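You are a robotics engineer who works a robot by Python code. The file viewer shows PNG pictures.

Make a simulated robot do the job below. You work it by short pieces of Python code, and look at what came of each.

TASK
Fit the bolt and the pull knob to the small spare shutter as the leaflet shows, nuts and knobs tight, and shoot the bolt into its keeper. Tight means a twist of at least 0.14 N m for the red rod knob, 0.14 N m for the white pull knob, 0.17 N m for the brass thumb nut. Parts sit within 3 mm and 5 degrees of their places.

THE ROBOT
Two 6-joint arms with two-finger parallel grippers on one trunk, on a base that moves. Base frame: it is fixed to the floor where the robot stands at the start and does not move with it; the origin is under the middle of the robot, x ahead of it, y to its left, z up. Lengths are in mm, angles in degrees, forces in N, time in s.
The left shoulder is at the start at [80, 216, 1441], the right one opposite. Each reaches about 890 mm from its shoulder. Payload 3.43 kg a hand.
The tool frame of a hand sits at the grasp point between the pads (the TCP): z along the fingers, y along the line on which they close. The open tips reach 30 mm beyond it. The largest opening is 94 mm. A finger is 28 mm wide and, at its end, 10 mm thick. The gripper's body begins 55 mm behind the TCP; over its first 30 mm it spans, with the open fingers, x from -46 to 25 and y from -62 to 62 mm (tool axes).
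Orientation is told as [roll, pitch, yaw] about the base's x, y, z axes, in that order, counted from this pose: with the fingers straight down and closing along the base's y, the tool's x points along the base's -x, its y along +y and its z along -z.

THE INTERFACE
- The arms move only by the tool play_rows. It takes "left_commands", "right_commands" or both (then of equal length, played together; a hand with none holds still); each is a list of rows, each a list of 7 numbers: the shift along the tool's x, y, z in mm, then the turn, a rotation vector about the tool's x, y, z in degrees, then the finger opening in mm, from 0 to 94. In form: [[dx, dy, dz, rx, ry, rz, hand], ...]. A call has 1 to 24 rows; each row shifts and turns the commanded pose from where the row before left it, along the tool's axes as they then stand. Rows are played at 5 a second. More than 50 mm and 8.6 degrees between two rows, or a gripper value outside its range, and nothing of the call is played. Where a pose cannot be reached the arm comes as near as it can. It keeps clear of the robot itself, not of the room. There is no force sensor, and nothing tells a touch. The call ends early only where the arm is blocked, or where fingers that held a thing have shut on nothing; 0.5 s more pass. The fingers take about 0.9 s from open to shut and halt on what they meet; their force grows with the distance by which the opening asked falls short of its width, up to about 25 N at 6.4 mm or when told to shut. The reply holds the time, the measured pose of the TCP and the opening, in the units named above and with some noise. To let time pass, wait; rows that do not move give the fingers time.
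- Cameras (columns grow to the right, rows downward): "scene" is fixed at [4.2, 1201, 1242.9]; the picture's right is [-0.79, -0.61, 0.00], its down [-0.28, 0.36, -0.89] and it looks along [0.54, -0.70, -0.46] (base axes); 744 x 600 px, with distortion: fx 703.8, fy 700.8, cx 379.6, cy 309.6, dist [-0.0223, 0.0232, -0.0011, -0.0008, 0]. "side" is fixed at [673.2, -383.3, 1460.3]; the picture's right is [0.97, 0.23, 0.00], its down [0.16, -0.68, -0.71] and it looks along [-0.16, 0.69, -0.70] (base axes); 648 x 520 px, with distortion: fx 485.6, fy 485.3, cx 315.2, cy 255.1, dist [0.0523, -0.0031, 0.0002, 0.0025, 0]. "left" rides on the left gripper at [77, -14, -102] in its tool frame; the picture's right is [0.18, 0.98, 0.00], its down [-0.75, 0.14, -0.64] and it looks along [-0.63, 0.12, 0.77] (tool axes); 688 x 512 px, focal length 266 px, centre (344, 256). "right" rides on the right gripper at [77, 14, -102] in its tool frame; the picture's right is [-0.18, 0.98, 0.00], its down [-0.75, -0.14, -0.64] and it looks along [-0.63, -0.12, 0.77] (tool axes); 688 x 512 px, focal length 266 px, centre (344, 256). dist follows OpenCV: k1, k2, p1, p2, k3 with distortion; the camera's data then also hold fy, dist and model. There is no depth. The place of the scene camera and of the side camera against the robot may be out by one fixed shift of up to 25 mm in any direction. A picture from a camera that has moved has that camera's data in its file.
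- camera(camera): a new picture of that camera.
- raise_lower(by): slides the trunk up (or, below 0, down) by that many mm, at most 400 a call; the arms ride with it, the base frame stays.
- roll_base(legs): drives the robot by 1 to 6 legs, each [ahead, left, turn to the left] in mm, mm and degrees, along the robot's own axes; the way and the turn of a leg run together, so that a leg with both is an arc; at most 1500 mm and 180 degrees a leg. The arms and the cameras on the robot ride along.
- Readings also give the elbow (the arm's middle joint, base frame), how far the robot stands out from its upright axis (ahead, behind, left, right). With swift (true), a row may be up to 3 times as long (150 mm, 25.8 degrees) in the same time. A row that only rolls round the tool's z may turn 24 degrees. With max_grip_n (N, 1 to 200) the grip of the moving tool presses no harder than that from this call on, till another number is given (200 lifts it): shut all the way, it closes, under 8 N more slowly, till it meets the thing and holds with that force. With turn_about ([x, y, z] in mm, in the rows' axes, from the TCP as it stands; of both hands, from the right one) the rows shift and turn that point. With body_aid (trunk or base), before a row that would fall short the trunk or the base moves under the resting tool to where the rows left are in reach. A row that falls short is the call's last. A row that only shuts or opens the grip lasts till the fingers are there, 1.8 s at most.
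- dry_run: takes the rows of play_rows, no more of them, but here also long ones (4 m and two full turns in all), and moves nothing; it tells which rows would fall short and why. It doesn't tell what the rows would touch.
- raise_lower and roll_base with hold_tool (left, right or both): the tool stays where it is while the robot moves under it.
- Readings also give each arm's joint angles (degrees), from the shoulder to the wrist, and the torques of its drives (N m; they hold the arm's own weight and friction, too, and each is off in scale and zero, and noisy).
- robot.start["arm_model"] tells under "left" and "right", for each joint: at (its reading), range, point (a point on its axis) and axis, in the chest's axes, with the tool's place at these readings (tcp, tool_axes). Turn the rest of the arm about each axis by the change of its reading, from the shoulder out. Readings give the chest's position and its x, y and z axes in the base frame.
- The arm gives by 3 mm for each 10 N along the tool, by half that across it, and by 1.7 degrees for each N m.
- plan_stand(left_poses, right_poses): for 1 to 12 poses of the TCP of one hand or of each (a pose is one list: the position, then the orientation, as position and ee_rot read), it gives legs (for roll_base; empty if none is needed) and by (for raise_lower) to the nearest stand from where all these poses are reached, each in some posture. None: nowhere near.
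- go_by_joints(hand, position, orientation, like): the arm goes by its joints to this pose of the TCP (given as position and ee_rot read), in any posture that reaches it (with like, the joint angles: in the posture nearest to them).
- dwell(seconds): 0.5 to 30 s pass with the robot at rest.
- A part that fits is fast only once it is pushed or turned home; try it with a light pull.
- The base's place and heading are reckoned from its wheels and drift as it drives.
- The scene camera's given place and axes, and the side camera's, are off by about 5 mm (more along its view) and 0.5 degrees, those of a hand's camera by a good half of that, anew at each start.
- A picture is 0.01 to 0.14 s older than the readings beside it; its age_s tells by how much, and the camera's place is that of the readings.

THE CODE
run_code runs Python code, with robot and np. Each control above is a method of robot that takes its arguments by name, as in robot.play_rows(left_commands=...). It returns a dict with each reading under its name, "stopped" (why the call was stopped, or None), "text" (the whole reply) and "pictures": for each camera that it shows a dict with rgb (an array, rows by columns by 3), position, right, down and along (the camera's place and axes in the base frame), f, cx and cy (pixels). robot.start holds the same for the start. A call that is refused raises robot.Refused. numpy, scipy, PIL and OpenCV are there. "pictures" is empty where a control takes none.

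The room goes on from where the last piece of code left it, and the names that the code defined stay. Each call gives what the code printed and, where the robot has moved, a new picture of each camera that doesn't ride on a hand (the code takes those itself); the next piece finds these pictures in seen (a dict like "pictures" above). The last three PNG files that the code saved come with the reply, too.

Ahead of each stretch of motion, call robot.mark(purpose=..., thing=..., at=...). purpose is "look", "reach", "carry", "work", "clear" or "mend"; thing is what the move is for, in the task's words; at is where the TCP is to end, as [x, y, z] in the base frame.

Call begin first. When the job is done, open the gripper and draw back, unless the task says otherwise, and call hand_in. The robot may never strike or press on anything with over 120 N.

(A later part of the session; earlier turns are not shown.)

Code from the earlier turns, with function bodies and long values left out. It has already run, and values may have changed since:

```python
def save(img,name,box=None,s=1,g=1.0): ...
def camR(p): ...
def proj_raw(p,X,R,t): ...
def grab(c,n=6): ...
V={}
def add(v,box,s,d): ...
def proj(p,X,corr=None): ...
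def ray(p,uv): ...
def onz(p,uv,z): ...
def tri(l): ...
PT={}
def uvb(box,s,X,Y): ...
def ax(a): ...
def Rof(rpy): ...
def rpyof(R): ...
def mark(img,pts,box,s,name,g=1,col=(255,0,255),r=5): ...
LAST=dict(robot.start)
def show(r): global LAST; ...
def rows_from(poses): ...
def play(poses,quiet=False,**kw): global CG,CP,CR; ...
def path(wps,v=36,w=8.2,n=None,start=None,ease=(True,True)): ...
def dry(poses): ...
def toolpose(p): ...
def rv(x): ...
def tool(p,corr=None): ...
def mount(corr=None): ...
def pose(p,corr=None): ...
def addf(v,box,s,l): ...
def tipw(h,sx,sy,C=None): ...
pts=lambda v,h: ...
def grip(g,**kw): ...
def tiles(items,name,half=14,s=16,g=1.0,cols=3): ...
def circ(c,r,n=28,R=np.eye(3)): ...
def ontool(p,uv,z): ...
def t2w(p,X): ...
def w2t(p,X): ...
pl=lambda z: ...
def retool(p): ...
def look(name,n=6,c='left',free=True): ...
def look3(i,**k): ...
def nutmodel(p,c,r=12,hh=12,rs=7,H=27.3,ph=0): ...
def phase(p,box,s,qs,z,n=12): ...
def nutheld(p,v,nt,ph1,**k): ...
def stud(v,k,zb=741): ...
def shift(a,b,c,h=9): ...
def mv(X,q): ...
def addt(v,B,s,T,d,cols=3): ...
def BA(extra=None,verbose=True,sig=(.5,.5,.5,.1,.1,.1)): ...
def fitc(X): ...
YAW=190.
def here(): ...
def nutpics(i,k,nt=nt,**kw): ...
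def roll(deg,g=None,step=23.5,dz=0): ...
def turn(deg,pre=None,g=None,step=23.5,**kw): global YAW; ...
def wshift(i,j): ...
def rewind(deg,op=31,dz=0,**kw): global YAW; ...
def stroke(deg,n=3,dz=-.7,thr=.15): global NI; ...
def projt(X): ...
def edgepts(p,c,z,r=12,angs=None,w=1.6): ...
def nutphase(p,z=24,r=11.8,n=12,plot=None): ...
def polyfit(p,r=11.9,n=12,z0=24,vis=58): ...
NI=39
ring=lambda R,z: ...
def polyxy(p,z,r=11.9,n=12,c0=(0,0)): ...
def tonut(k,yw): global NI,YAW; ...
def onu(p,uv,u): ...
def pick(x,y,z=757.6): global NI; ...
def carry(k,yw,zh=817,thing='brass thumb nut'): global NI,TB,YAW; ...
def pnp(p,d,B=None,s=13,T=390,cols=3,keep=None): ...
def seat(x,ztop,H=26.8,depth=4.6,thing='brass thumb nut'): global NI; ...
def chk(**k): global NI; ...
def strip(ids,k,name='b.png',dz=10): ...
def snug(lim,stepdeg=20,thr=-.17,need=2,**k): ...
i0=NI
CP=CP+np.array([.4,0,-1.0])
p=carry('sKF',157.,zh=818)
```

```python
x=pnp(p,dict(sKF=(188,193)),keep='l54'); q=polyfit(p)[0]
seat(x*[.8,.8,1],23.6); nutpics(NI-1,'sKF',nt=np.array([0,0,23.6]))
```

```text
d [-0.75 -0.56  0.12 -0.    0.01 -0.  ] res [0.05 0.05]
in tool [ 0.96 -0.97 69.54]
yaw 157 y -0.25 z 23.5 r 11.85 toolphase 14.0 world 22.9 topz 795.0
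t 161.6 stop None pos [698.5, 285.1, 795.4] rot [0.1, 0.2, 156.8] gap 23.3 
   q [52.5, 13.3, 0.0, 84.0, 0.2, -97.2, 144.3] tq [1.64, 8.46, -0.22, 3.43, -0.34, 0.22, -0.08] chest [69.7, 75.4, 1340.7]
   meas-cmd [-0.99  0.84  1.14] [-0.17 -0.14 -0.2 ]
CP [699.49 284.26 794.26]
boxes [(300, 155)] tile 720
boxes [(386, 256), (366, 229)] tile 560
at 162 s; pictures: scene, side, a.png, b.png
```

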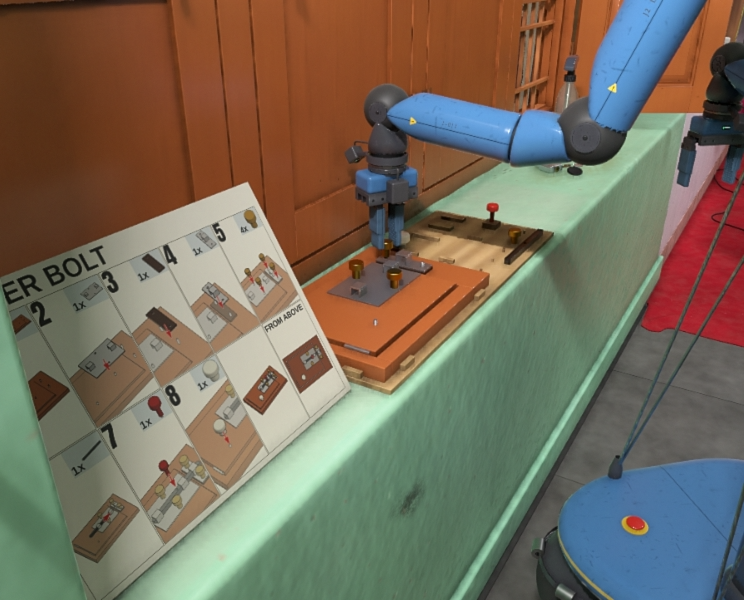

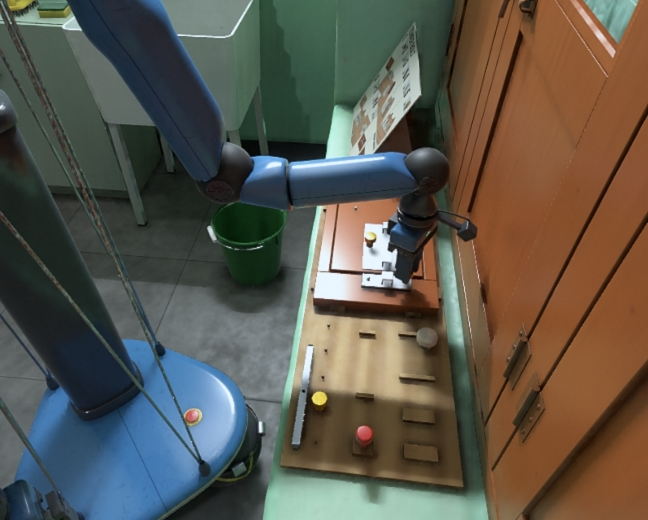

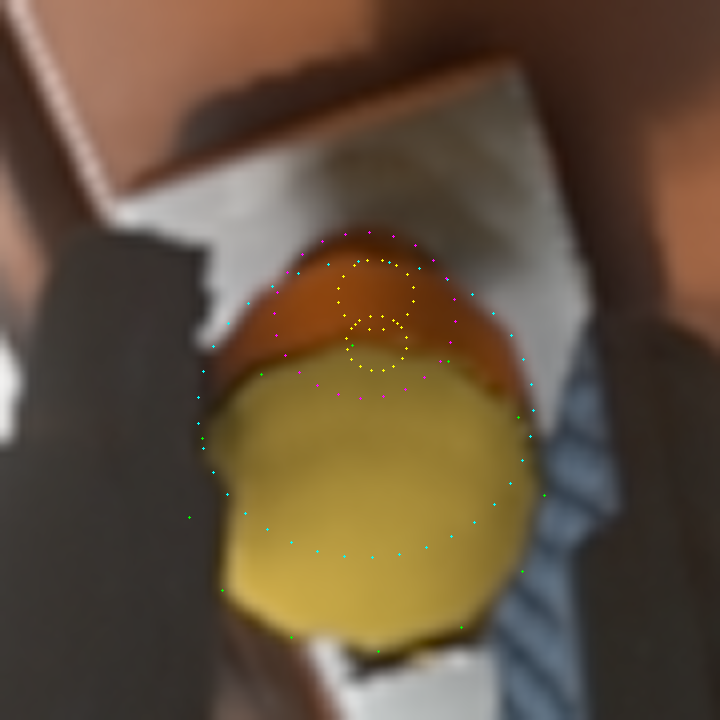

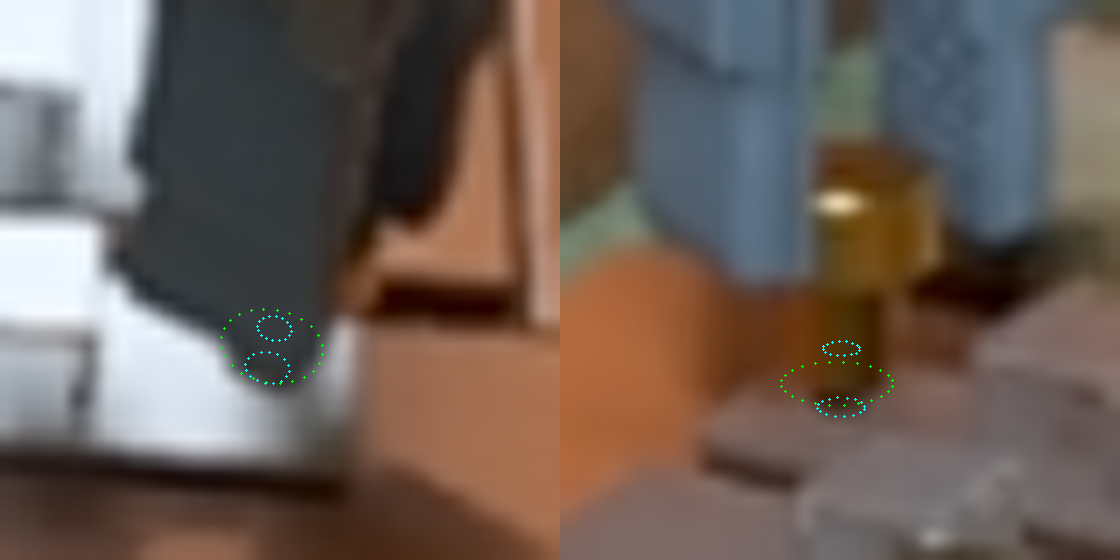

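```python
i0=NI-1
r=turn(300,pre=[0,-.35,-.3]); q=chk()
for j in range(3):
    rewind(300); assert 22.5<LAST['left_finger_gap']<25
    r=turn(300,pre=[0,0,-.6]); q=chk()
    if r['left_joint torques'][6]<-.17: break
else:
    rewind(300); turn(235); chk(); snug(-155)
strip(list(range(i0,NI)),'sKF')
tiles([(V['l%d'%j],(346,212),[]) for j in range(i0+4,NI)],'c.png',half=30,s=6,cols=3,g=.6);
```

```text
t 164.9 stop None pos [698.3, 284.2, 796.1] rot [-0.1, 0.0, -143.3] gap 23.2 
   q [52.3, 13.3, 0.0, 83.8, 0.0, -97.2, -155.7] tq [-0.97, 8.79, -0.34, 3.68, 0.3, -0.37, -0.06] chest [70.3, 75.6, 1340.6]
   meas-cmd [-1.19  0.29  2.14] [ 0.08  0.06 -0.3 ]
view 56 yaw -143 y -0.08 z 23.9 r 12.45 toolphase 12.8 world 23.9 topz 772.0
t 169.7 stop None pos [699.4, 285.0, 792.9] rot [0.0, -0.2, 157.2] gap 23.5 
   q [52.3, 13.4, 0.0, 83.4, -0.1, -97.0, 144.8] tq [0.19, 11.63, -0.18, 5.96, 0.03, 0.0, 0.01] chest [70.5, 76.6, 1340.2]
   meas-cmd [-0.09  1.09 -1.06] [0.08 0.18 0.2 ]
t 172.9 stop None pos [699.5, 283.9, 792.6] rot [0.0, -0.2, -142.9] gap 23.5 
   q [52.3, 13.4, 0.0, 83.4, -0.1, -96.8, -155.2] tq [0.38, 13.11, -0.34, 6.77, 0.09, 0.24, -0.05] chest [70.7, 76.8, 1340.2]
   meas-cmd [ 0.01 -0.01 -0.76] [-0.12  0.16  0.1 ]
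view 57 yaw -143 y -0.23 z 21.6 r 12.50 toolphase 15.0 world 22.1 topz 770.7
t 177.3 stop None pos [699.7, 284.2, 793.7] rot [0.0, -0.1, 157.2] gap 23.4 
   q [52.3, 13.5, 0.0, 83.5, 0.0, -97.2, 144.8] tq [0.29, 10.22, -0.15, 4.68, 0.01, 0.06, -0.05] chest [70.1, 76.5, 1340.3]
   meas-cmd [0.21 0.29 0.34] [0.04 0.09 0.2 ]
t 180.6 stop None pos [699.7, 284.6, 793.6] rot [-0.2, -0.2, -142.7] gap 23.4 
   q [52.3, 13.5, 0.0, 83.4, -0.1, -97.0, -155.1] tq [0.05, 9.97, -0.19, 4.66, -0.01, 0.11, 0.05] chest [70.0, 76.5, 1340.3]
   meas-cmd [0.21 0.69 0.84] [0.04 0.28 0.3 ]
view 58 yaw -143 y -0.33 z 23.7 r 12.37 toolphase 28.1 world 9.2 topz 770.1
t 185.4 stop None pos [699.7, 284.6, 793.7] rot [0.1, 0.0, 157.4] gap 23.4 
   q [52.3, 13.5, 0.0, 83.4, -0.1, -97.0, 145.0] tq [-0.04, 9.67, -0.27, 3.92, 0.05, 0.35, -0.05] chest [70.8, 76.2, 1341.8]
   meas-cmd [0.21 0.69 0.94] [-0.09  0.04  0.4 ]
t 188.7 stop None pos [698.3, 284.1, 792.9] rot [0.0, -0.1, -142.9] gap 23.4 
   q [52.3, 13.6, 0.0, 83.1, 0.1, -96.9, -155.4] tq [0.52, 9.11, -0.23, 4.31, 0.0, 0.14, -0.08] chest [70.5, 76.3, 1341.8]
   meas-cmd [-1.19  0.19  0.74] [-0.06  0.08  0.1 ]
view 59 yaw -143 y -0.24 z 23.0 r 11.78 toolphase 12.1 world 25.0 topz 769.9
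t 193.0 stop None pos [700.2, 284.3, 792.2] rot [0.0, -0.1, 157.5] gap 23.6 
   q [52.3, 13.6, 0.0, 83.1, 0.0, -96.8, 145.1] tq [-0.09, 10.28, -0.26, 4.62, 0.09, -0.01, -0.04] chest [71.1, 76.4, 1341.8]
   meas-cmd [0.71 0.39 0.04] [0.04 0.09 0.5 ]
t 195.5 stop None pos [699.9, 284.4, 791.2] rot [0.0, 0.2, -78.0] gap 23.5 
   q [52.3, 13.5, 0.0, 83.1, -0.2, -96.7, -90.3] tq [-0.3, 10.46, -0.25, 4.47, 0.14, 0.21, -0.09] chest [70.9, 76.3, 1341.8]
   meas-cmd [ 0.41  0.49 -0.96] [ 0.2   0.04 -0.  ]
view 60 yaw -78 y -0.46 z 21.4 r 11.76 toolphase 14.0 world 28.0 topz 769.9
t 197.1 stop None pos [700.0, 284.4, 791.2] rot [0.1, -0.1, -97.7] gap 23.5 
   q [52.4, 13.3, 0.0, 83.3, 0.1, -96.6, -110.1] tq [0.03, 11.7, -0.24, 5.84, -0.03, 0.0, -0.11] chest [71.2, 75.3, 1340.0]
   meas-cmd [ 0.51  0.49 -0.96] [-0.11 -0.09  0.3 ]
view 61 yaw -98 y 0.45 z 22.2 r 11.81 toolphase 9.1 world 13.2 topz 769.2
t 198.1 stop None pos [699.6, 284.6, 792.7] rot [-0.3, -0.2, -117.3] gap 23.5 
   q [52.3, 13.6, 0.0, 83.1, 0.0, -97.0, -129.9] tq [-0.21, 11.17, -0.21, 5.47, 0.13, 0.41, -0.23] chest [71.0, 75.2, 1340.1]
   meas-cmd [0.11 0.69 0.54] [-0.04  0.36  0.7 ]
view 62 yaw -117 y -0.47 z 23.2 r 11.57 toolphase 25.1 world 7.6 topz 769.4
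t 199.5 stop None pos [699.8, 284.9, 793.1] rot [0.0, -0.2, -129.7] gap 23.1 
   q [52.4, 13.6, 0.0, 83.1, 0.1, -96.9, -142.2] tq [-0.99, 8.38, -0.21, 4.08, 0.22, -0.19, -0.01] chest [70.7, 75.2, 1340.1]
   meas-cmd [0.31 0.99 0.94] [-0.15  0.13  0.3 ]
view 63 yaw -130 y -0.49 z 23.8 r 12.22 toolphase 15.0 world 5.3 topz 769.4
t 200.5 stop None pos [699.2, 284.2, 793.0] rot [-0.2, 0.0, -141.5] gap 23.1 
   q [52.3, 13.4, 0.0, 83.3, -0.1, -96.8, -153.7] tq [-0.09, 9.47, -0.25, 4.1, 0.14, 0.26, -0.26] chest [69.5, 76.3, 1341.2]
   meas-cmd [-0.29  0.29  0.84] [0.16 0.12 0.5 ]
view 64 yaw -141 y -0.32 z 23.7 r 11.86 toolphase 4.1 world 4.5 topz 769.2
hits 2 YAW -142.0
boxes [(370, 232), (370, 232), (370, 232), (370, 232), (370, 232), (370, 232), (370, 232), (370, 232), (370, 232), (370, 232)] tile 320
boxes [(316, 182), (316, 182), (316, 182), (316, 182), (316, 182), (316, 182)] tile 360
at 200 s; pictures: scene, side, b.png, c.png
```

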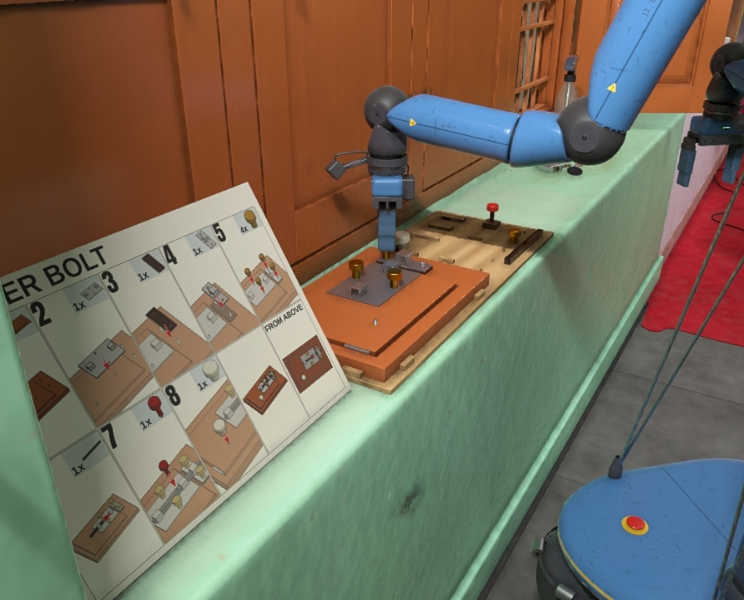

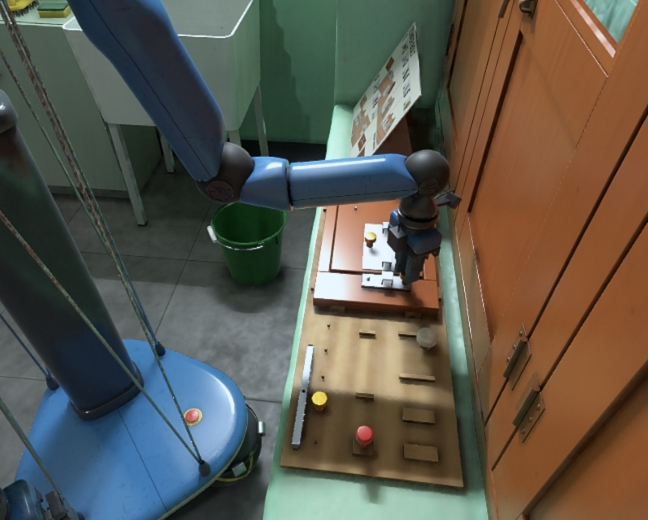

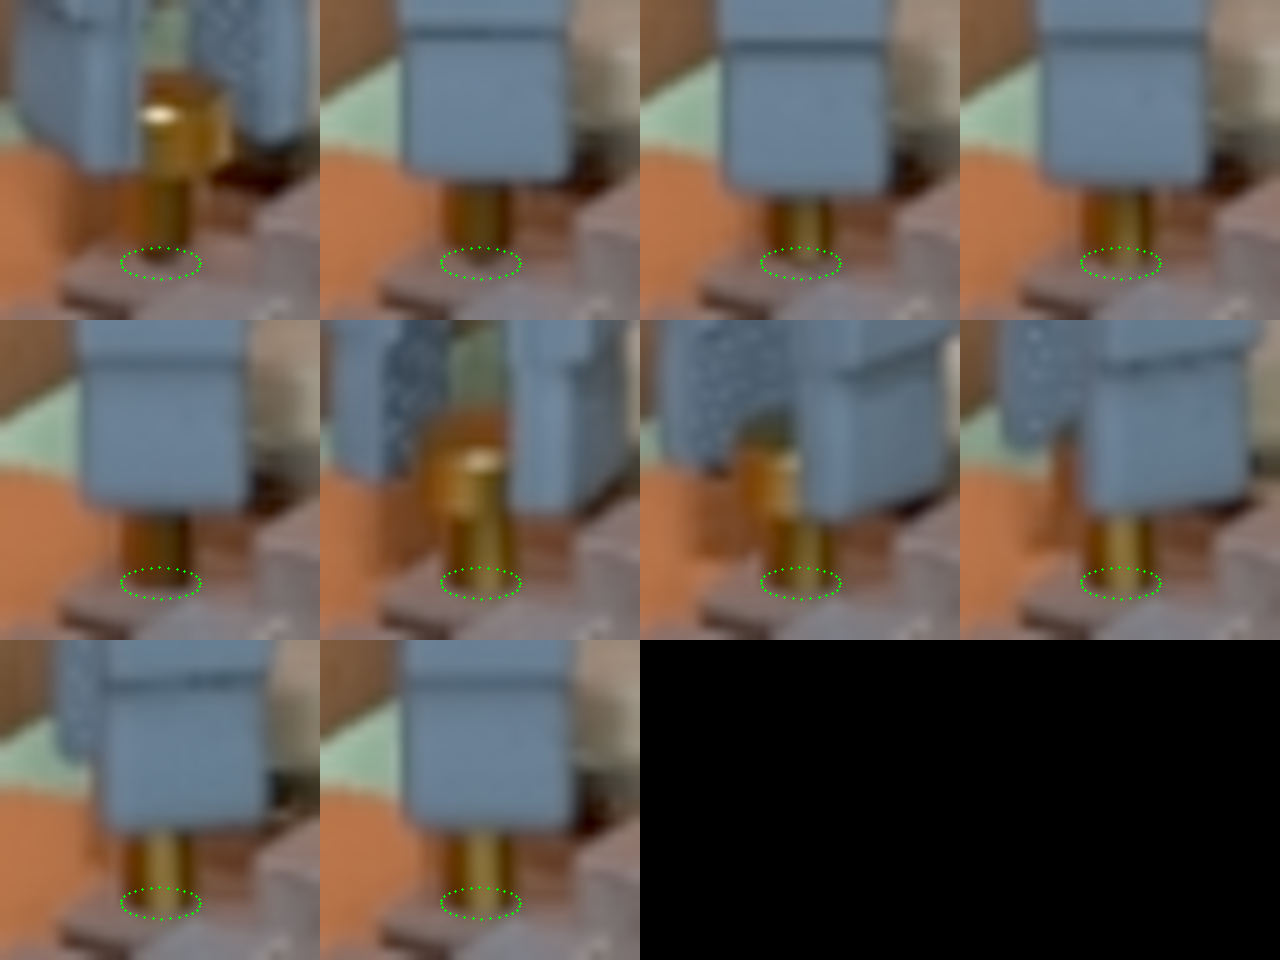

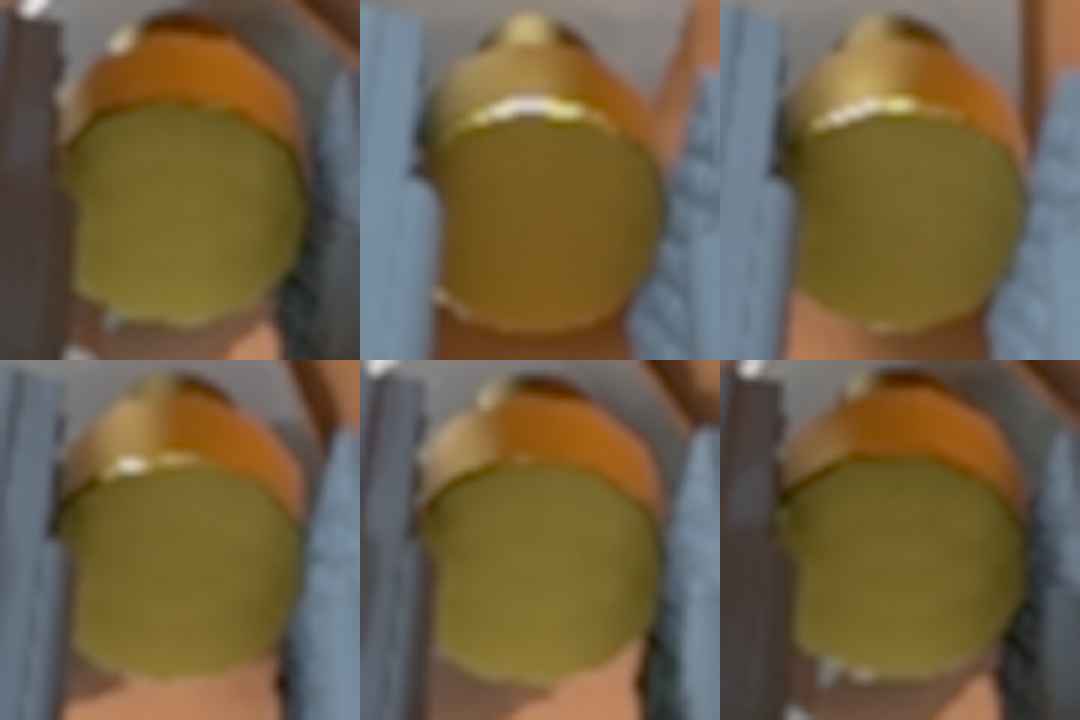

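```python
w=tonut('n4',21.)
i=NI-1
tiles([(V[c+str(i)],proj(V[c+str(i)],PT[k]+[0,0,5])[0],nutmodel(V[c+str(i)],np.r_[PT[k][:2],767.5],H=27)) for c in 'cs' for k in('sPN','sPF','sKF')],'b.png',half=15,s=14,g=.8)
tiles([(V['l%d'%j],(346,212),[]) for j in (57,58,59)],'c.png',half=30,s=7,cols=3,g=.6);
```

```text
t 201.2 stop None pos [699.6, 283.7, 791.6] rot [0.0, 0.1, -141.9] gap 33.3 
   q [52.2, 13.4, 0.0, 83.2, -0.1, -96.7, -154.2] tq [0.39, 9.92, -0.26, 4.87, -0.01, -0.04, -0.07] chest [70.8, 75.2, 1340.1]
   meas-cmd [ 0.11 -0.21 -0.56] [ 0.06 -0.08  0.1 ]
t 206.4 stop None pos [594.0, 5.6, 779.1] rot [0.1, 0.2, 20.5] gap 39.0 
   q [10.4, 2.5, 0.0, 94.9, 0.1, -97.5, 50.1] tq [0.82, 7.44, -0.2, 4.95, 0.11, 0.03, -0.06] chest [70.5, 75.1, 1340.2]
   meas-cmd [ 2.25 -1.    0.41] [0.02 0.22 0.3 ]
t 206.9 stop None pos [592.4, 6.1, 775.4] rot [0.1, 0.3, 21.0] gap 39.0 
   q [10.4, 2.5, 0.0, 94.2, 0.2, -96.9, 50.6] tq [0.31, 7.83, -0.14, 4.83, 0.04, 0.03, -0.05] chest [70.5, 75.1, 1340.2]
   meas-cmd [0.75 0.4  0.4 ] [-0.01  0.32 -0.  ]
expected [ 0.3  -0.09 39.39]
in tool [1.86 0.16] phase 14.063537730681915
boxes [(306, 163)] tile 720
boxes [(379, 265), (341, 255), (371, 236), (355, 226), (389, 228), (390, 262)] tile 420
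boxes [(316, 182), (316, 182), (316, 182)] tile 420
at 207 s; pictures: scene, side, a.png, b.png, c.png
```

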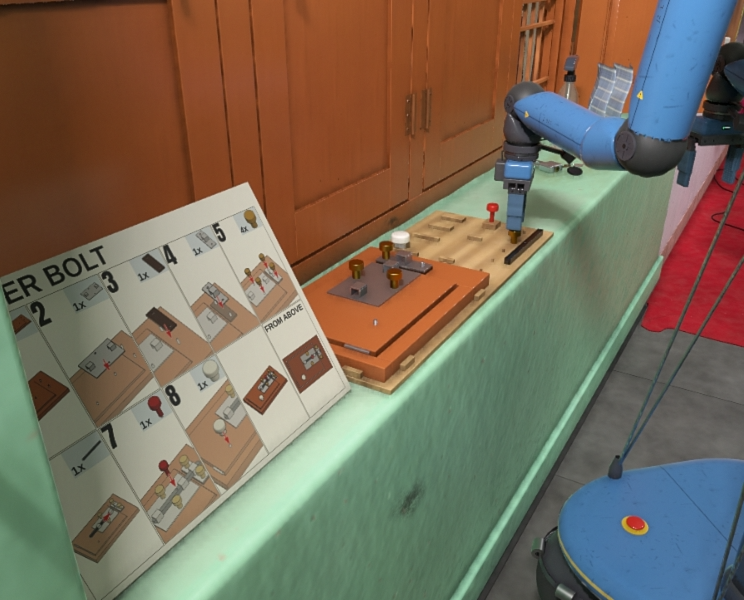

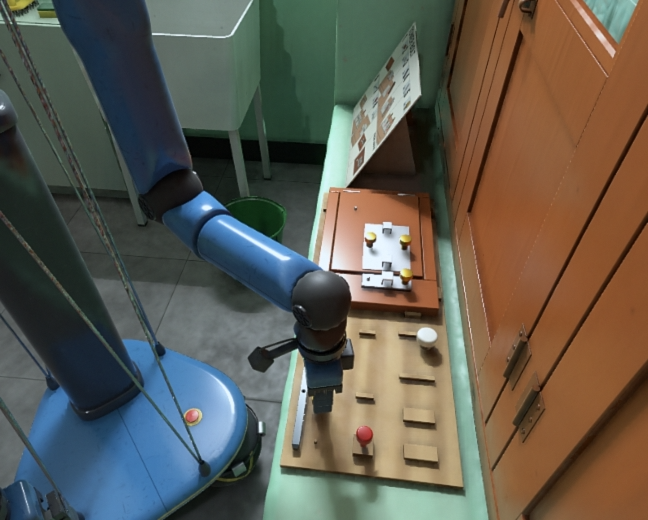

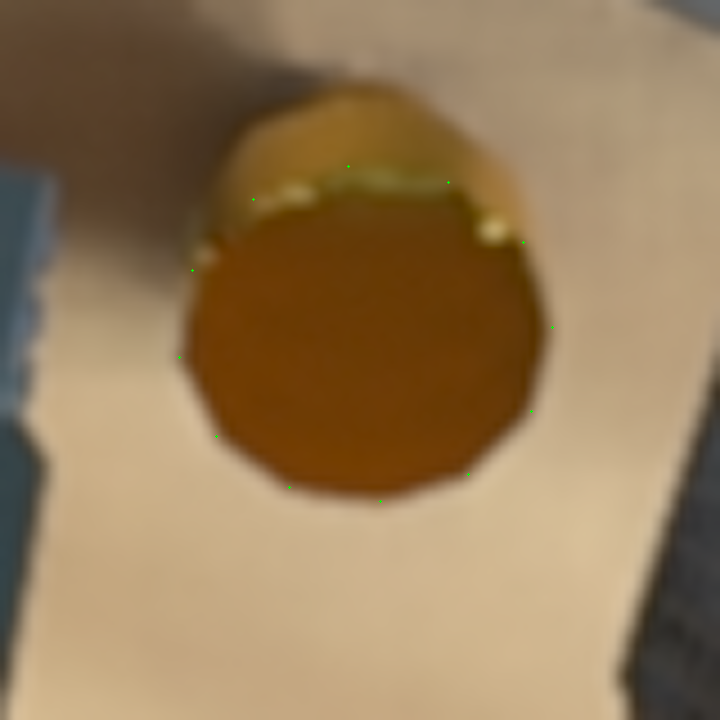

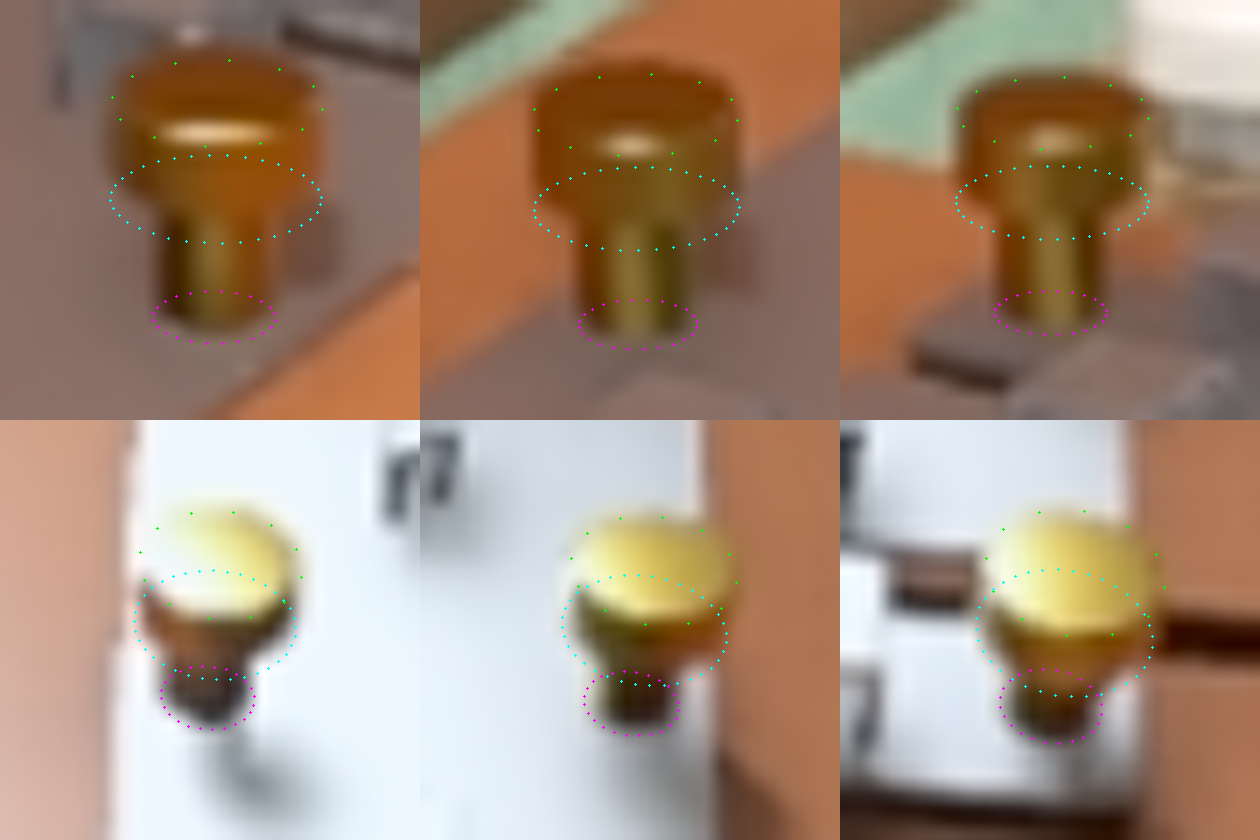

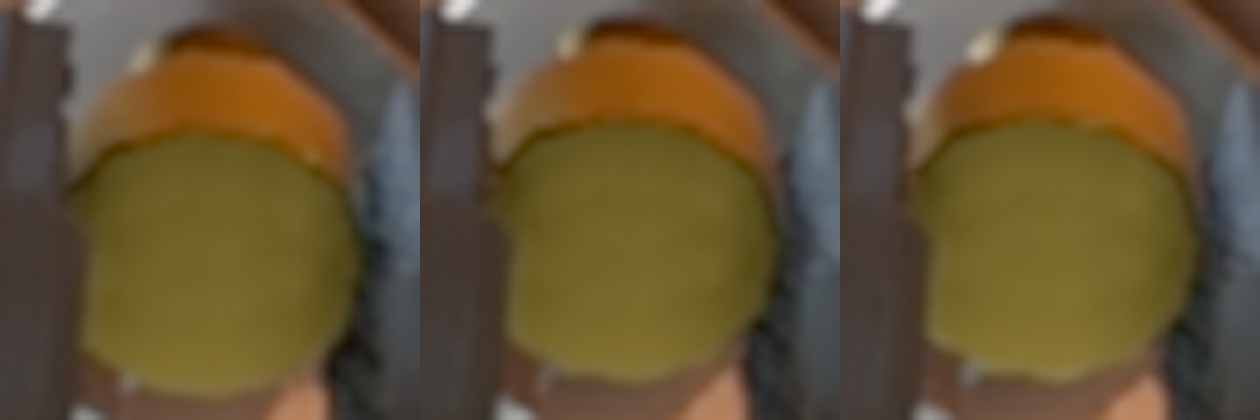

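```python
LROD=NI-1
q=pick(1.5,.1,758.5)
assert 22<LAST['left_finger_gap']<25
p=carry('sKN',160.,zh=818)
```

```text
t 208.5 stop None pos [591.2, 4.0, 758.4] rot [0.1, 0.3, 21.0] gap 23.2 
   q [10.1, 2.4, 0.0, 91.3, 0.2, -94.0, 50.8] tq [0.07, 7.5, -0.15, 4.39, 0.01, -0.08, -0.02] chest [70.4, 75.1, 1340.2]
   meas-cmd [ 0.99 -1.26 -0.1 ] [-0.01  0.32 -0.  ]
yaw 21 y -0.15 z 22.1 r 11.55 toolphase 14.1 world 6.9 topz 736.5
boxes [(306, 170)] tile 720
23 every row is in reach
t 213.5 stop None pos [626.9, 274.5, 817.7] rot [0.0, 0.0, 160.1] gap 23.3 
   q [53.3, 2.1, 0.0, 102.2, 0.0, -104.3, 146.8] tq [0.72, 8.01, -0.21, 4.67, 0.08, -0.07, -0.06] chest [70.5, 75.1, 1340.2]
   meas-cmd [-0.75 -0.57 -0.3 ] [0.  0.  0.1]
view 67
boxes [(330, 165), (202, 201), (130, 97), (290, 36), (111, 263), (297, 186), (141, 228), (314, 180), (356, 168)] tile 390
['sKN', 'sPN', 'sPF', 'sKF', 'sW', 'PNM2', 'PNP2', 'KNP2', 'KNM2']
at 213 s; pictures: scene, side, a.png, b.png
```

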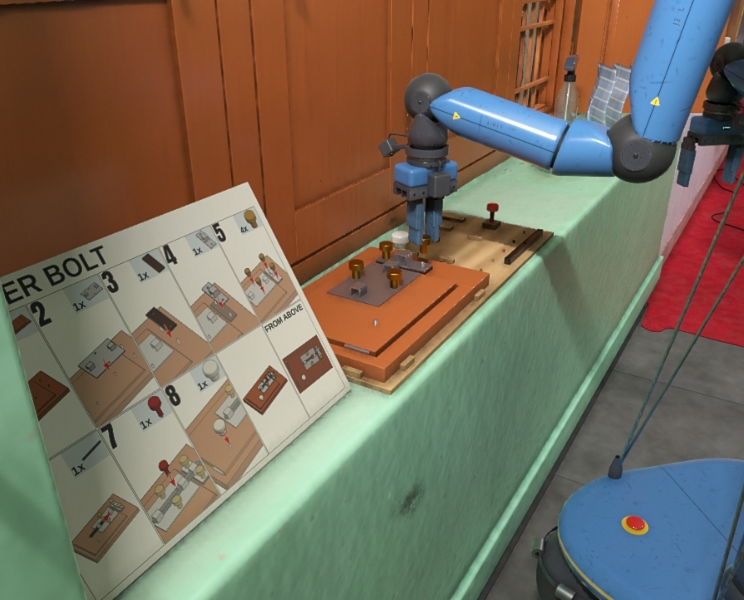

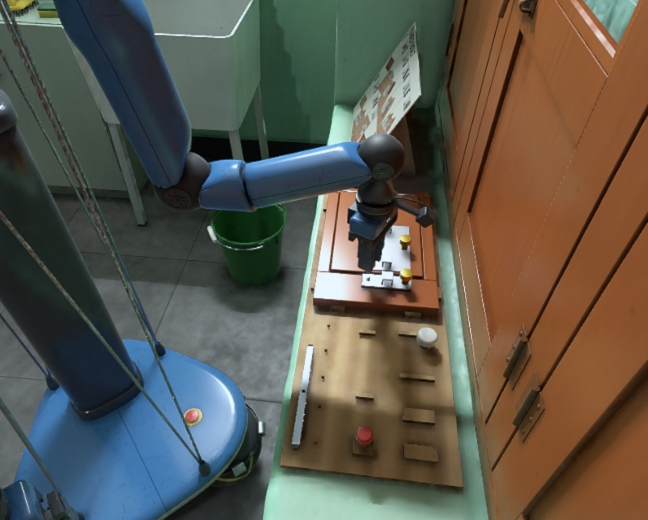

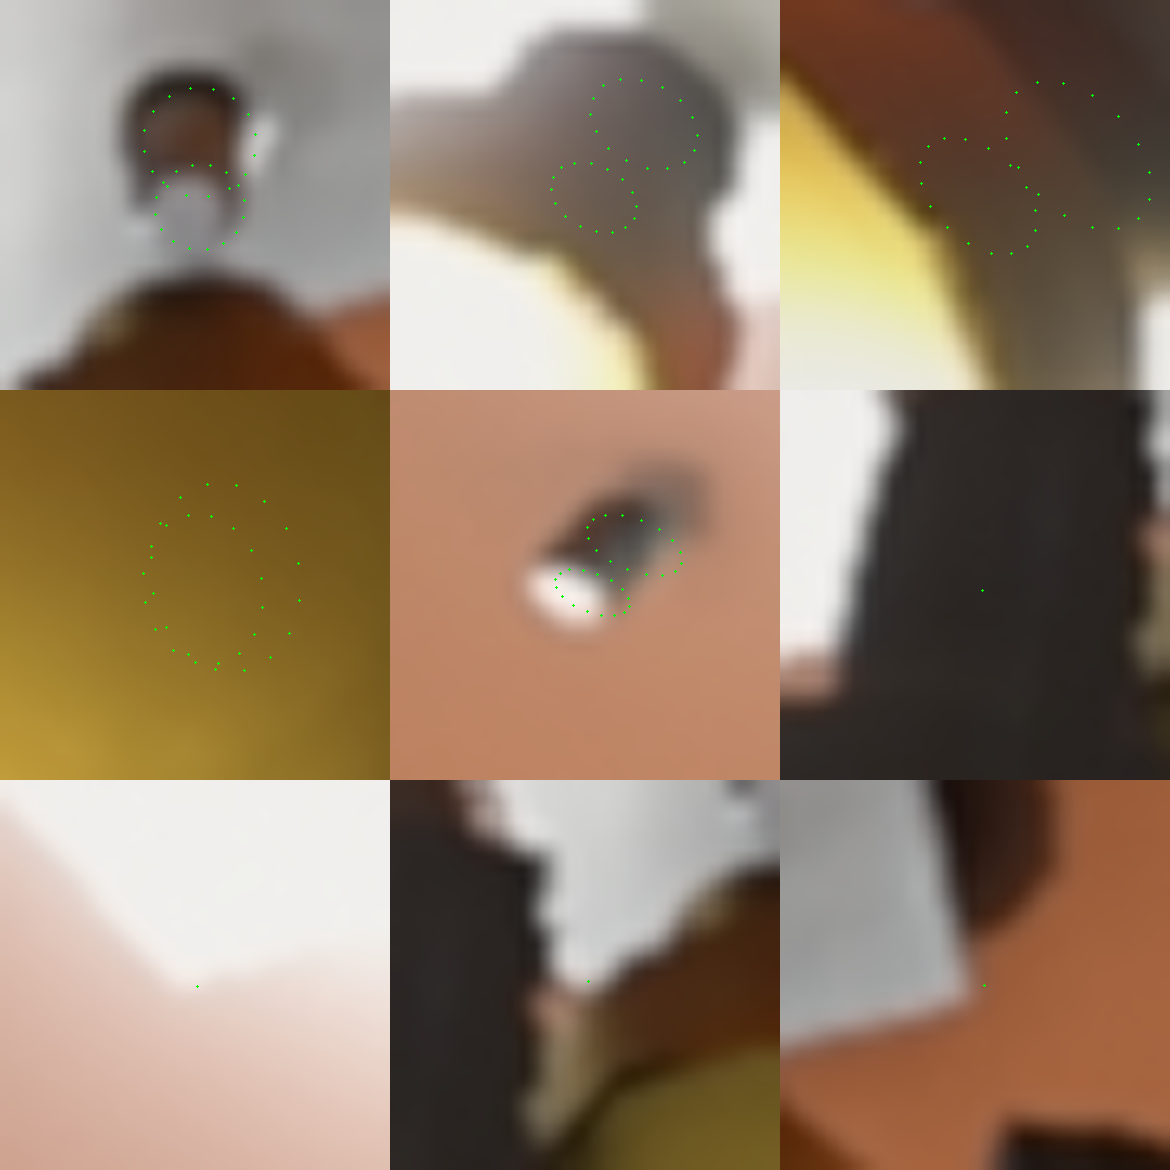

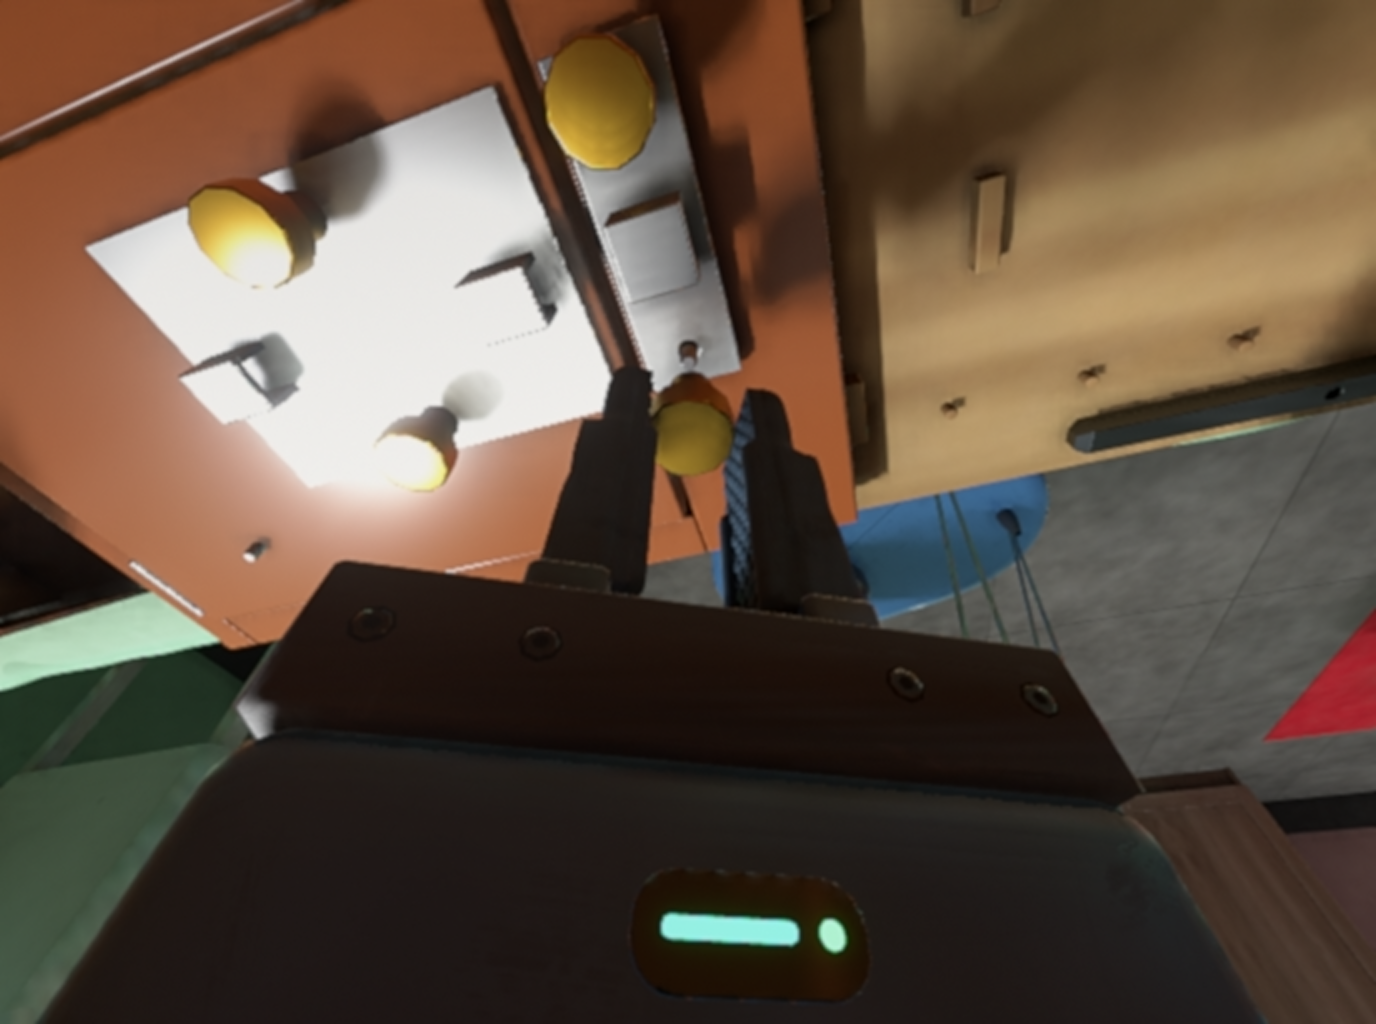

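```python
x=pnp(p,dict(sKN=(187,216),sW=(568,596),KNM2=(970,1000)),keep='l67'); q=polyfit(p)[0]
seat(x*[.7,.7,1],22.5); q=chk(); nutpics(NI-1,'sKN',nt=np.array([0,0,22.5]))
assert LAST['left_position'][2]-CP[2]<2.3 and LAST['left_joint torques'][3]>2.6 and q[2]>21
i0=NI-1
r=turn(300,pre=[0,0,-.4]); q=chk()
for j in range(3):
    rewind(300); assert 22.5<LAST['left_finger_gap']<25
    r=turn(300,pre=[0,0,-.55]); q=chk()
    if r['left_joint torques'][6]<-.17: break
else:
    rewind(300); turn(245); chk(); snug(-155,thr=-.19)
strip(list(range(i0,NI)),'sKN')
tiles([(V['l%d'%j],(346,212),[]) for j in range(i0+4,NI)],'c.png',half=30,s=6,cols=3,g=.6);
```

```text
d [ 0.1  -0.68 -0.66 -0.02 -0.01  0.13] res [-0.22  0.23  0.46  0.26  0.22 -0.86]
in tool [ 0.28 -0.93 68.2 ]
yaw 160 y -0.39 z 21.3 r 11.75 toolphase 13.0 world 27.2 topz 795.9
t 214.9 stop None pos [628.1, 275.6, 795.6] rot [0.0, 0.1, 160.0] gap 23.2 
   q [53.4, 1.9, 0.0, 98.4, 0.0, -100.3, 146.6] tq [1.05, 7.37, -0.25, 3.97, -0.11, 0.22, -0.07] chest [70.4, 74.8, 1340.3]
   meas-cmd [ 0.04 -0.02  1.1 ] [-0.03 -0.09 -0.  ]
CP [628.06 275.62 794.5 ]
view 69 yaw 160 y -0.44 z 21.5 r 11.77 toolphase 12.0 world 28.0 topz 773.8
boxes [(300, 156)] tile 720
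boxes [(348, 253), (402, 237)] tile 560
t 218.3 stop None pos [628.6, 275.3, 794.2] rot [-0.1, 0.3, -140.0] gap 23.2 
   q [53.3, 1.9, 0.0, 98.3, -0.2, -100.1, -153.4] tq [-0.48, 5.81, -0.16, 3.86, 0.13, -0.34, -0.06] chest [70.3, 75.3, 1340.2]
   meas-cmd [ 0.54 -0.32  0.1 ] [ 0.27 -0.17  0.  ]
view 70 yaw -140 y -0.25 z 22.9 r 12.16 toolphase 13.0 world 27.0 topz 771.3
t 222.6 stop None pos [628.3, 275.3, 793.8] rot [-0.1, 0.0, 160.4] gap 23.3 
   q [53.3, 1.9, 0.0, 98.1, -0.1, -100.0, 147.0] tq [0.35, 7.69, -0.26, 4.76, -0.01, 0.12, -0.02] chest [70.4, 75.1, 1340.2]
   meas-cmd [ 0.24 -0.32 -0.3 ] [ 0.09 -0.03  0.4 ]
t 225.9 stop None pos [626.8, 275.9, 793.2] rot [-0.1, -0.1, -139.6] gap 23.3 
   q [53.4, 1.9, 0.0, 98.0, -0.1, -99.9, -153.1] tq [-0.14, 8.83, -0.2, 5.02, 0.04, 0.09, 0.05] chest [70.7, 75.2, 1340.2]
   meas-cmd [-1.26  0.28 -0.35] [0.01 0.14 0.4 ]
view 71 yaw -140 y -0.23 z 22.3 r 12.36 toolphase 14.0 world 26.4 topz 770.5
t 230.4 stop None pos [627.5, 275.2, 793.4] rot [0.1, 0.0, 160.5] gap 23.2 
   q [53.5, 2.0, 0.0, 98.0, 0.1, -100.1, 147.0] tq [1.03, 8.1, -0.26, 4.63, -0.16, 0.17, -0.03] chest [70.1, 74.4, 1341.6]
   meas-cmd [-0.56 -0.42 -0.15] [-0.09  0.03  0.5 ]
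t 234.2 stop None pos [628.2, 275.2, 792.9] rot [0.0, -0.2, -139.7] gap 23.2 
   q [53.5, 1.9, 0.0, 97.9, 0.1, -100.0, -153.3] tq [1.28, 10.26, -0.17, 5.81, -0.13, 0.66, -0.04] chest [70.6, 74.8, 1341.5]
   meas-cmd [ 0.14 -0.42 -0.1 ] [-0.13  0.15  0.3 ]
view 72 yaw -140 y -0.15 z 23.5 r 12.26 toolphase 13.0 world 27.3 topz 769.4
t 238.8 stop None pos [627.9, 275.5, 794.3] rot [0.0, 0.2, 160.3] gap 23.4 
   q [53.5, 1.9, 0.0, 98.1, 0.1, -99.9, 146.8] tq [0.92, 7.97, -0.28, 5.12, -0.36, 0.44, -0.05] chest [70.3, 74.4, 1341.6]
   meas-cmd [-0.16 -0.12  1.3 ] [-0.07 -0.19  0.3 ]
t 242.0 stop None pos [627.6, 275.5, 791.8] rot [-0.3, -0.1, -139.6] gap 23.5 
   q [53.4, 2.0, 0.0, 97.9, -0.2, -100.0, -153.1] tq [-0.03, 8.52, -0.18, 5.06, -0.1, 0.14, -0.03] chest [70.6, 74.8, 1341.6]
   meas-cmd [-0.46 -0.12 -0.65] [0.16 0.27 0.4 ]
view 73 yaw -140 y -0.25 z 23.5 r 12.21 toolphase 13.0 world 27.4 topz 768.8
t 247.3 stop None pos [628.0, 274.9, 792.3] rot [-0.1, 0.1, 160.5] gap 23.5 
   q [53.4, 1.9, 0.0, 98.0, 0.0, -99.7, 147.1] tq [2.06, 6.76, -0.15, 4.77, -0.48, 0.0, -0.1] chest [70.4, 74.6, 1341.6]
   meas-cmd [-0.06 -0.72 -0.15] [ 0.06 -0.13  0.5 ]
t 250.4 stop None pos [627.4, 276.6, 791.8] rot [-0.1, -0.2, -84.3] gap 23.5 
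   q [53.7, 1.9, 0.0, 97.8, 0.2, -99.9, -98.0] tq [0.17, 8.83, -0.22, 6.08, 0.01, 0.18, 0.0] chest [70.4, 75.8, 1342.1]
   meas-cmd [-0.66  0.98 -0.65] [-0.21  0.08  0.7 ]
view 74 yaw -84 y -0.41 z 21.3 r 11.70 toolphase 14.0 world 21.7 topz 770.6
t 251.4 stop None pos [627.6, 276.2, 792.3] rot [-0.2, -0.1, -104.2] gap 23.0 
   q [53.4, 2.0, 0.0, 97.9, 0.0, -100.0, -117.7] tq [-0.86, 8.21, -0.18, 5.55, 0.16, -0.46, -0.22] chest [70.6, 76.0, 1342.2]
   meas-cmd [-0.46  0.58 -0.15] [-0.05  0.22  0.8 ]
view 75 yaw -104 y -0.13 z 22.7 r 11.58 toolphase 6.1 world 9.7 topz 769.7
t 252.3 stop None pos [627.5, 275.6, 794.5] rot [-0.3, 0.0, -116.3] gap 23.5 
   q [53.4, 2.1, 0.0, 97.8, -0.1, -100.2, -129.8] tq [-0.02, 8.51, -0.22, 4.94, 0.05, 0.16, -0.26] chest [70.1, 75.8, 1342.2]
   meas-cmd [-0.56 -0.02  2.05] [0.13 0.27 0.7 ]
view 76 yaw -116 y -0.20 z 24.9 r 12.30 toolphase 25.0 world 8.7 topz 769.1
hits 2 YAW -117.0
boxes [(406, 240), (406, 240), (406, 240), (406, 240), (406, 240), (406, 240), (406, 240), (406, 240)] tile 320
boxes [(316, 182), (316, 182), (316, 182), (316, 182)] tile 360
at 252 s; pictures: scene, side, a.png, b.png, c.png
```

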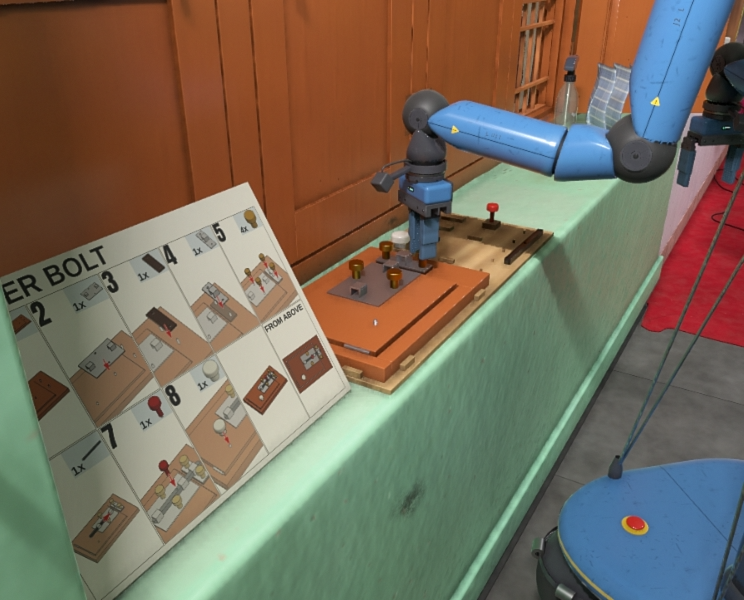

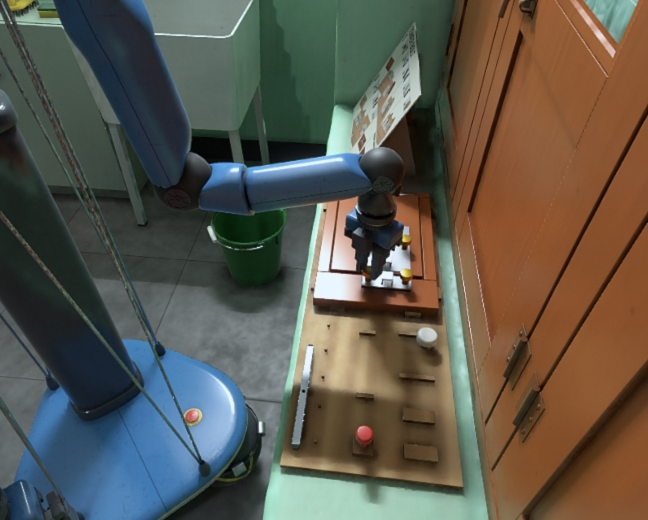

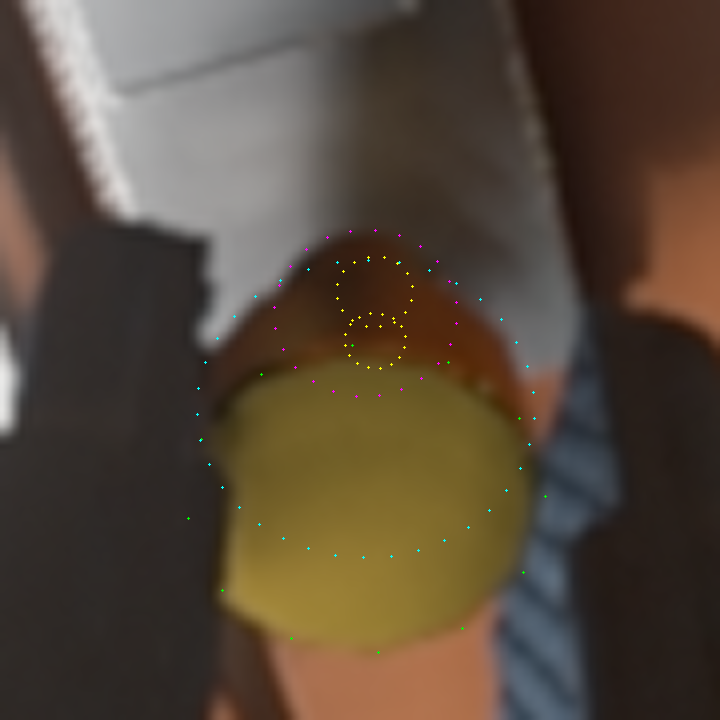

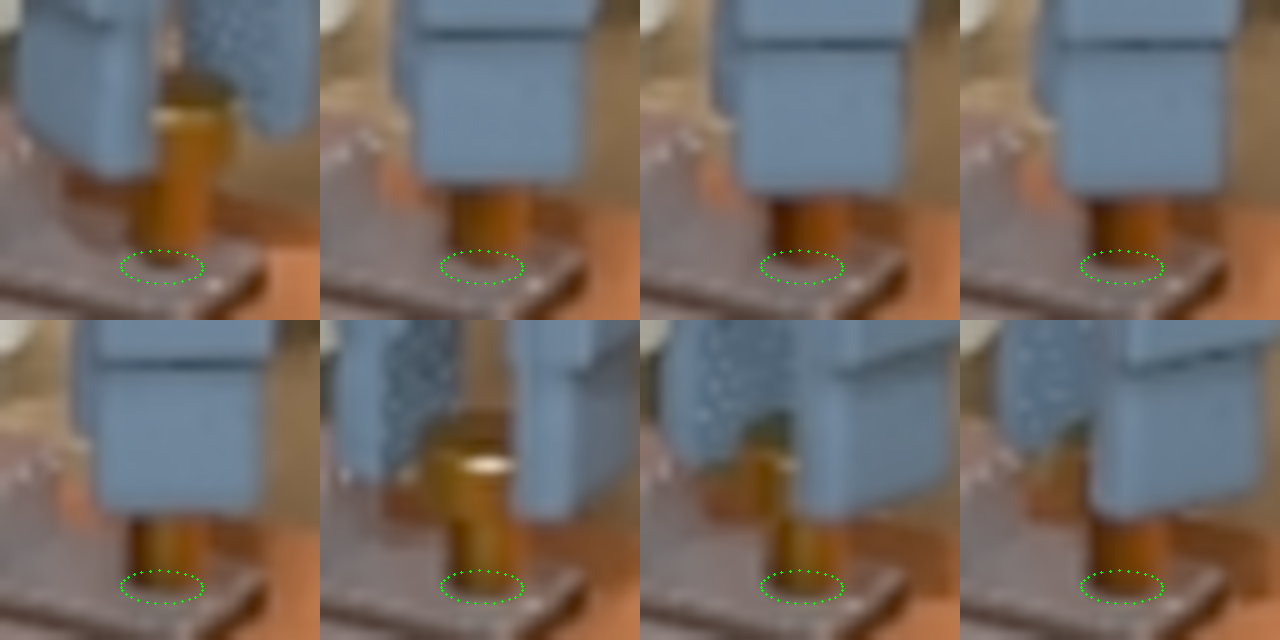

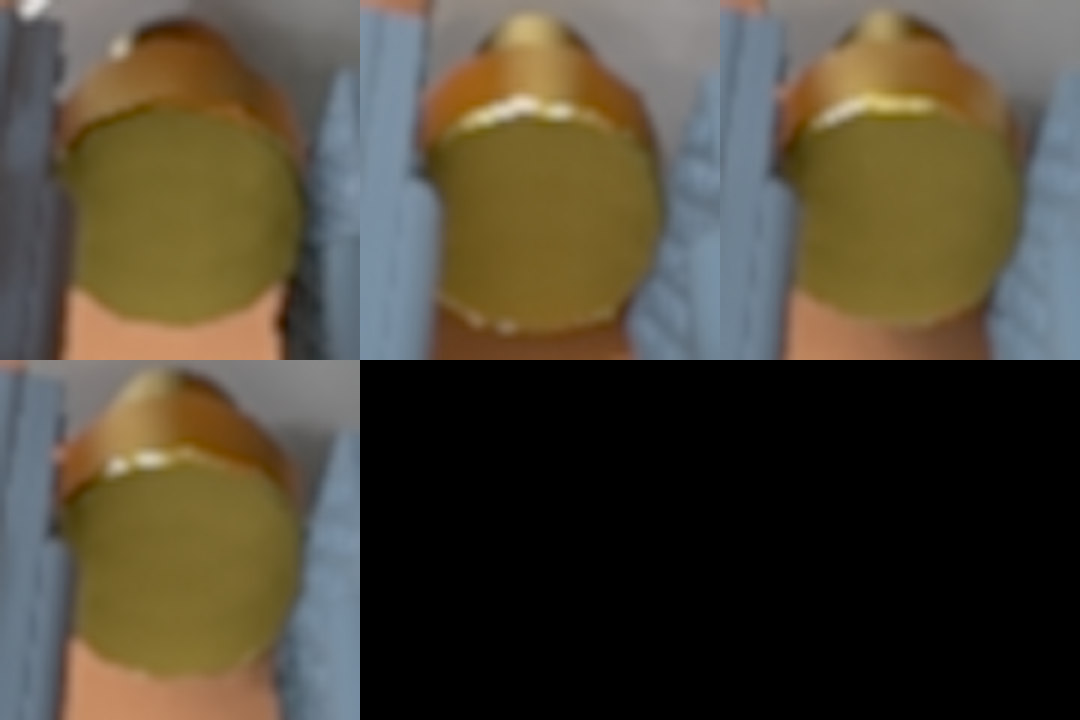

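```python
e1=np.array([550.1,112.5,721]); e2=np.array([572.4,-71,721])
vs=[('l16',e1),('l39',e1),('l52',e1),('l3',e2),('l%d'%LROD,e2),('l2',e2),('l52',PT['rh']),('l%d'%LROD,PT['rh']),('l67',e1)]
TB=tiles([(V[v],np.clip(proj(V[v],X)[0],0,680),[proj(V[v],X)]) for v,X in vs],'a.png',half=27,s=8,g=.6)
save(V['l%d'%LROD]['rgb'],'b.png',s=2,g=.7)
```

```text
boxes [(302, 48), (364, 164), (419, 162), (566, -2), (206, 57), (108, 38), (278, 93), (367, 136), (516, 196)] tile 432
at 252 s; pictures: a.png, b.png
```

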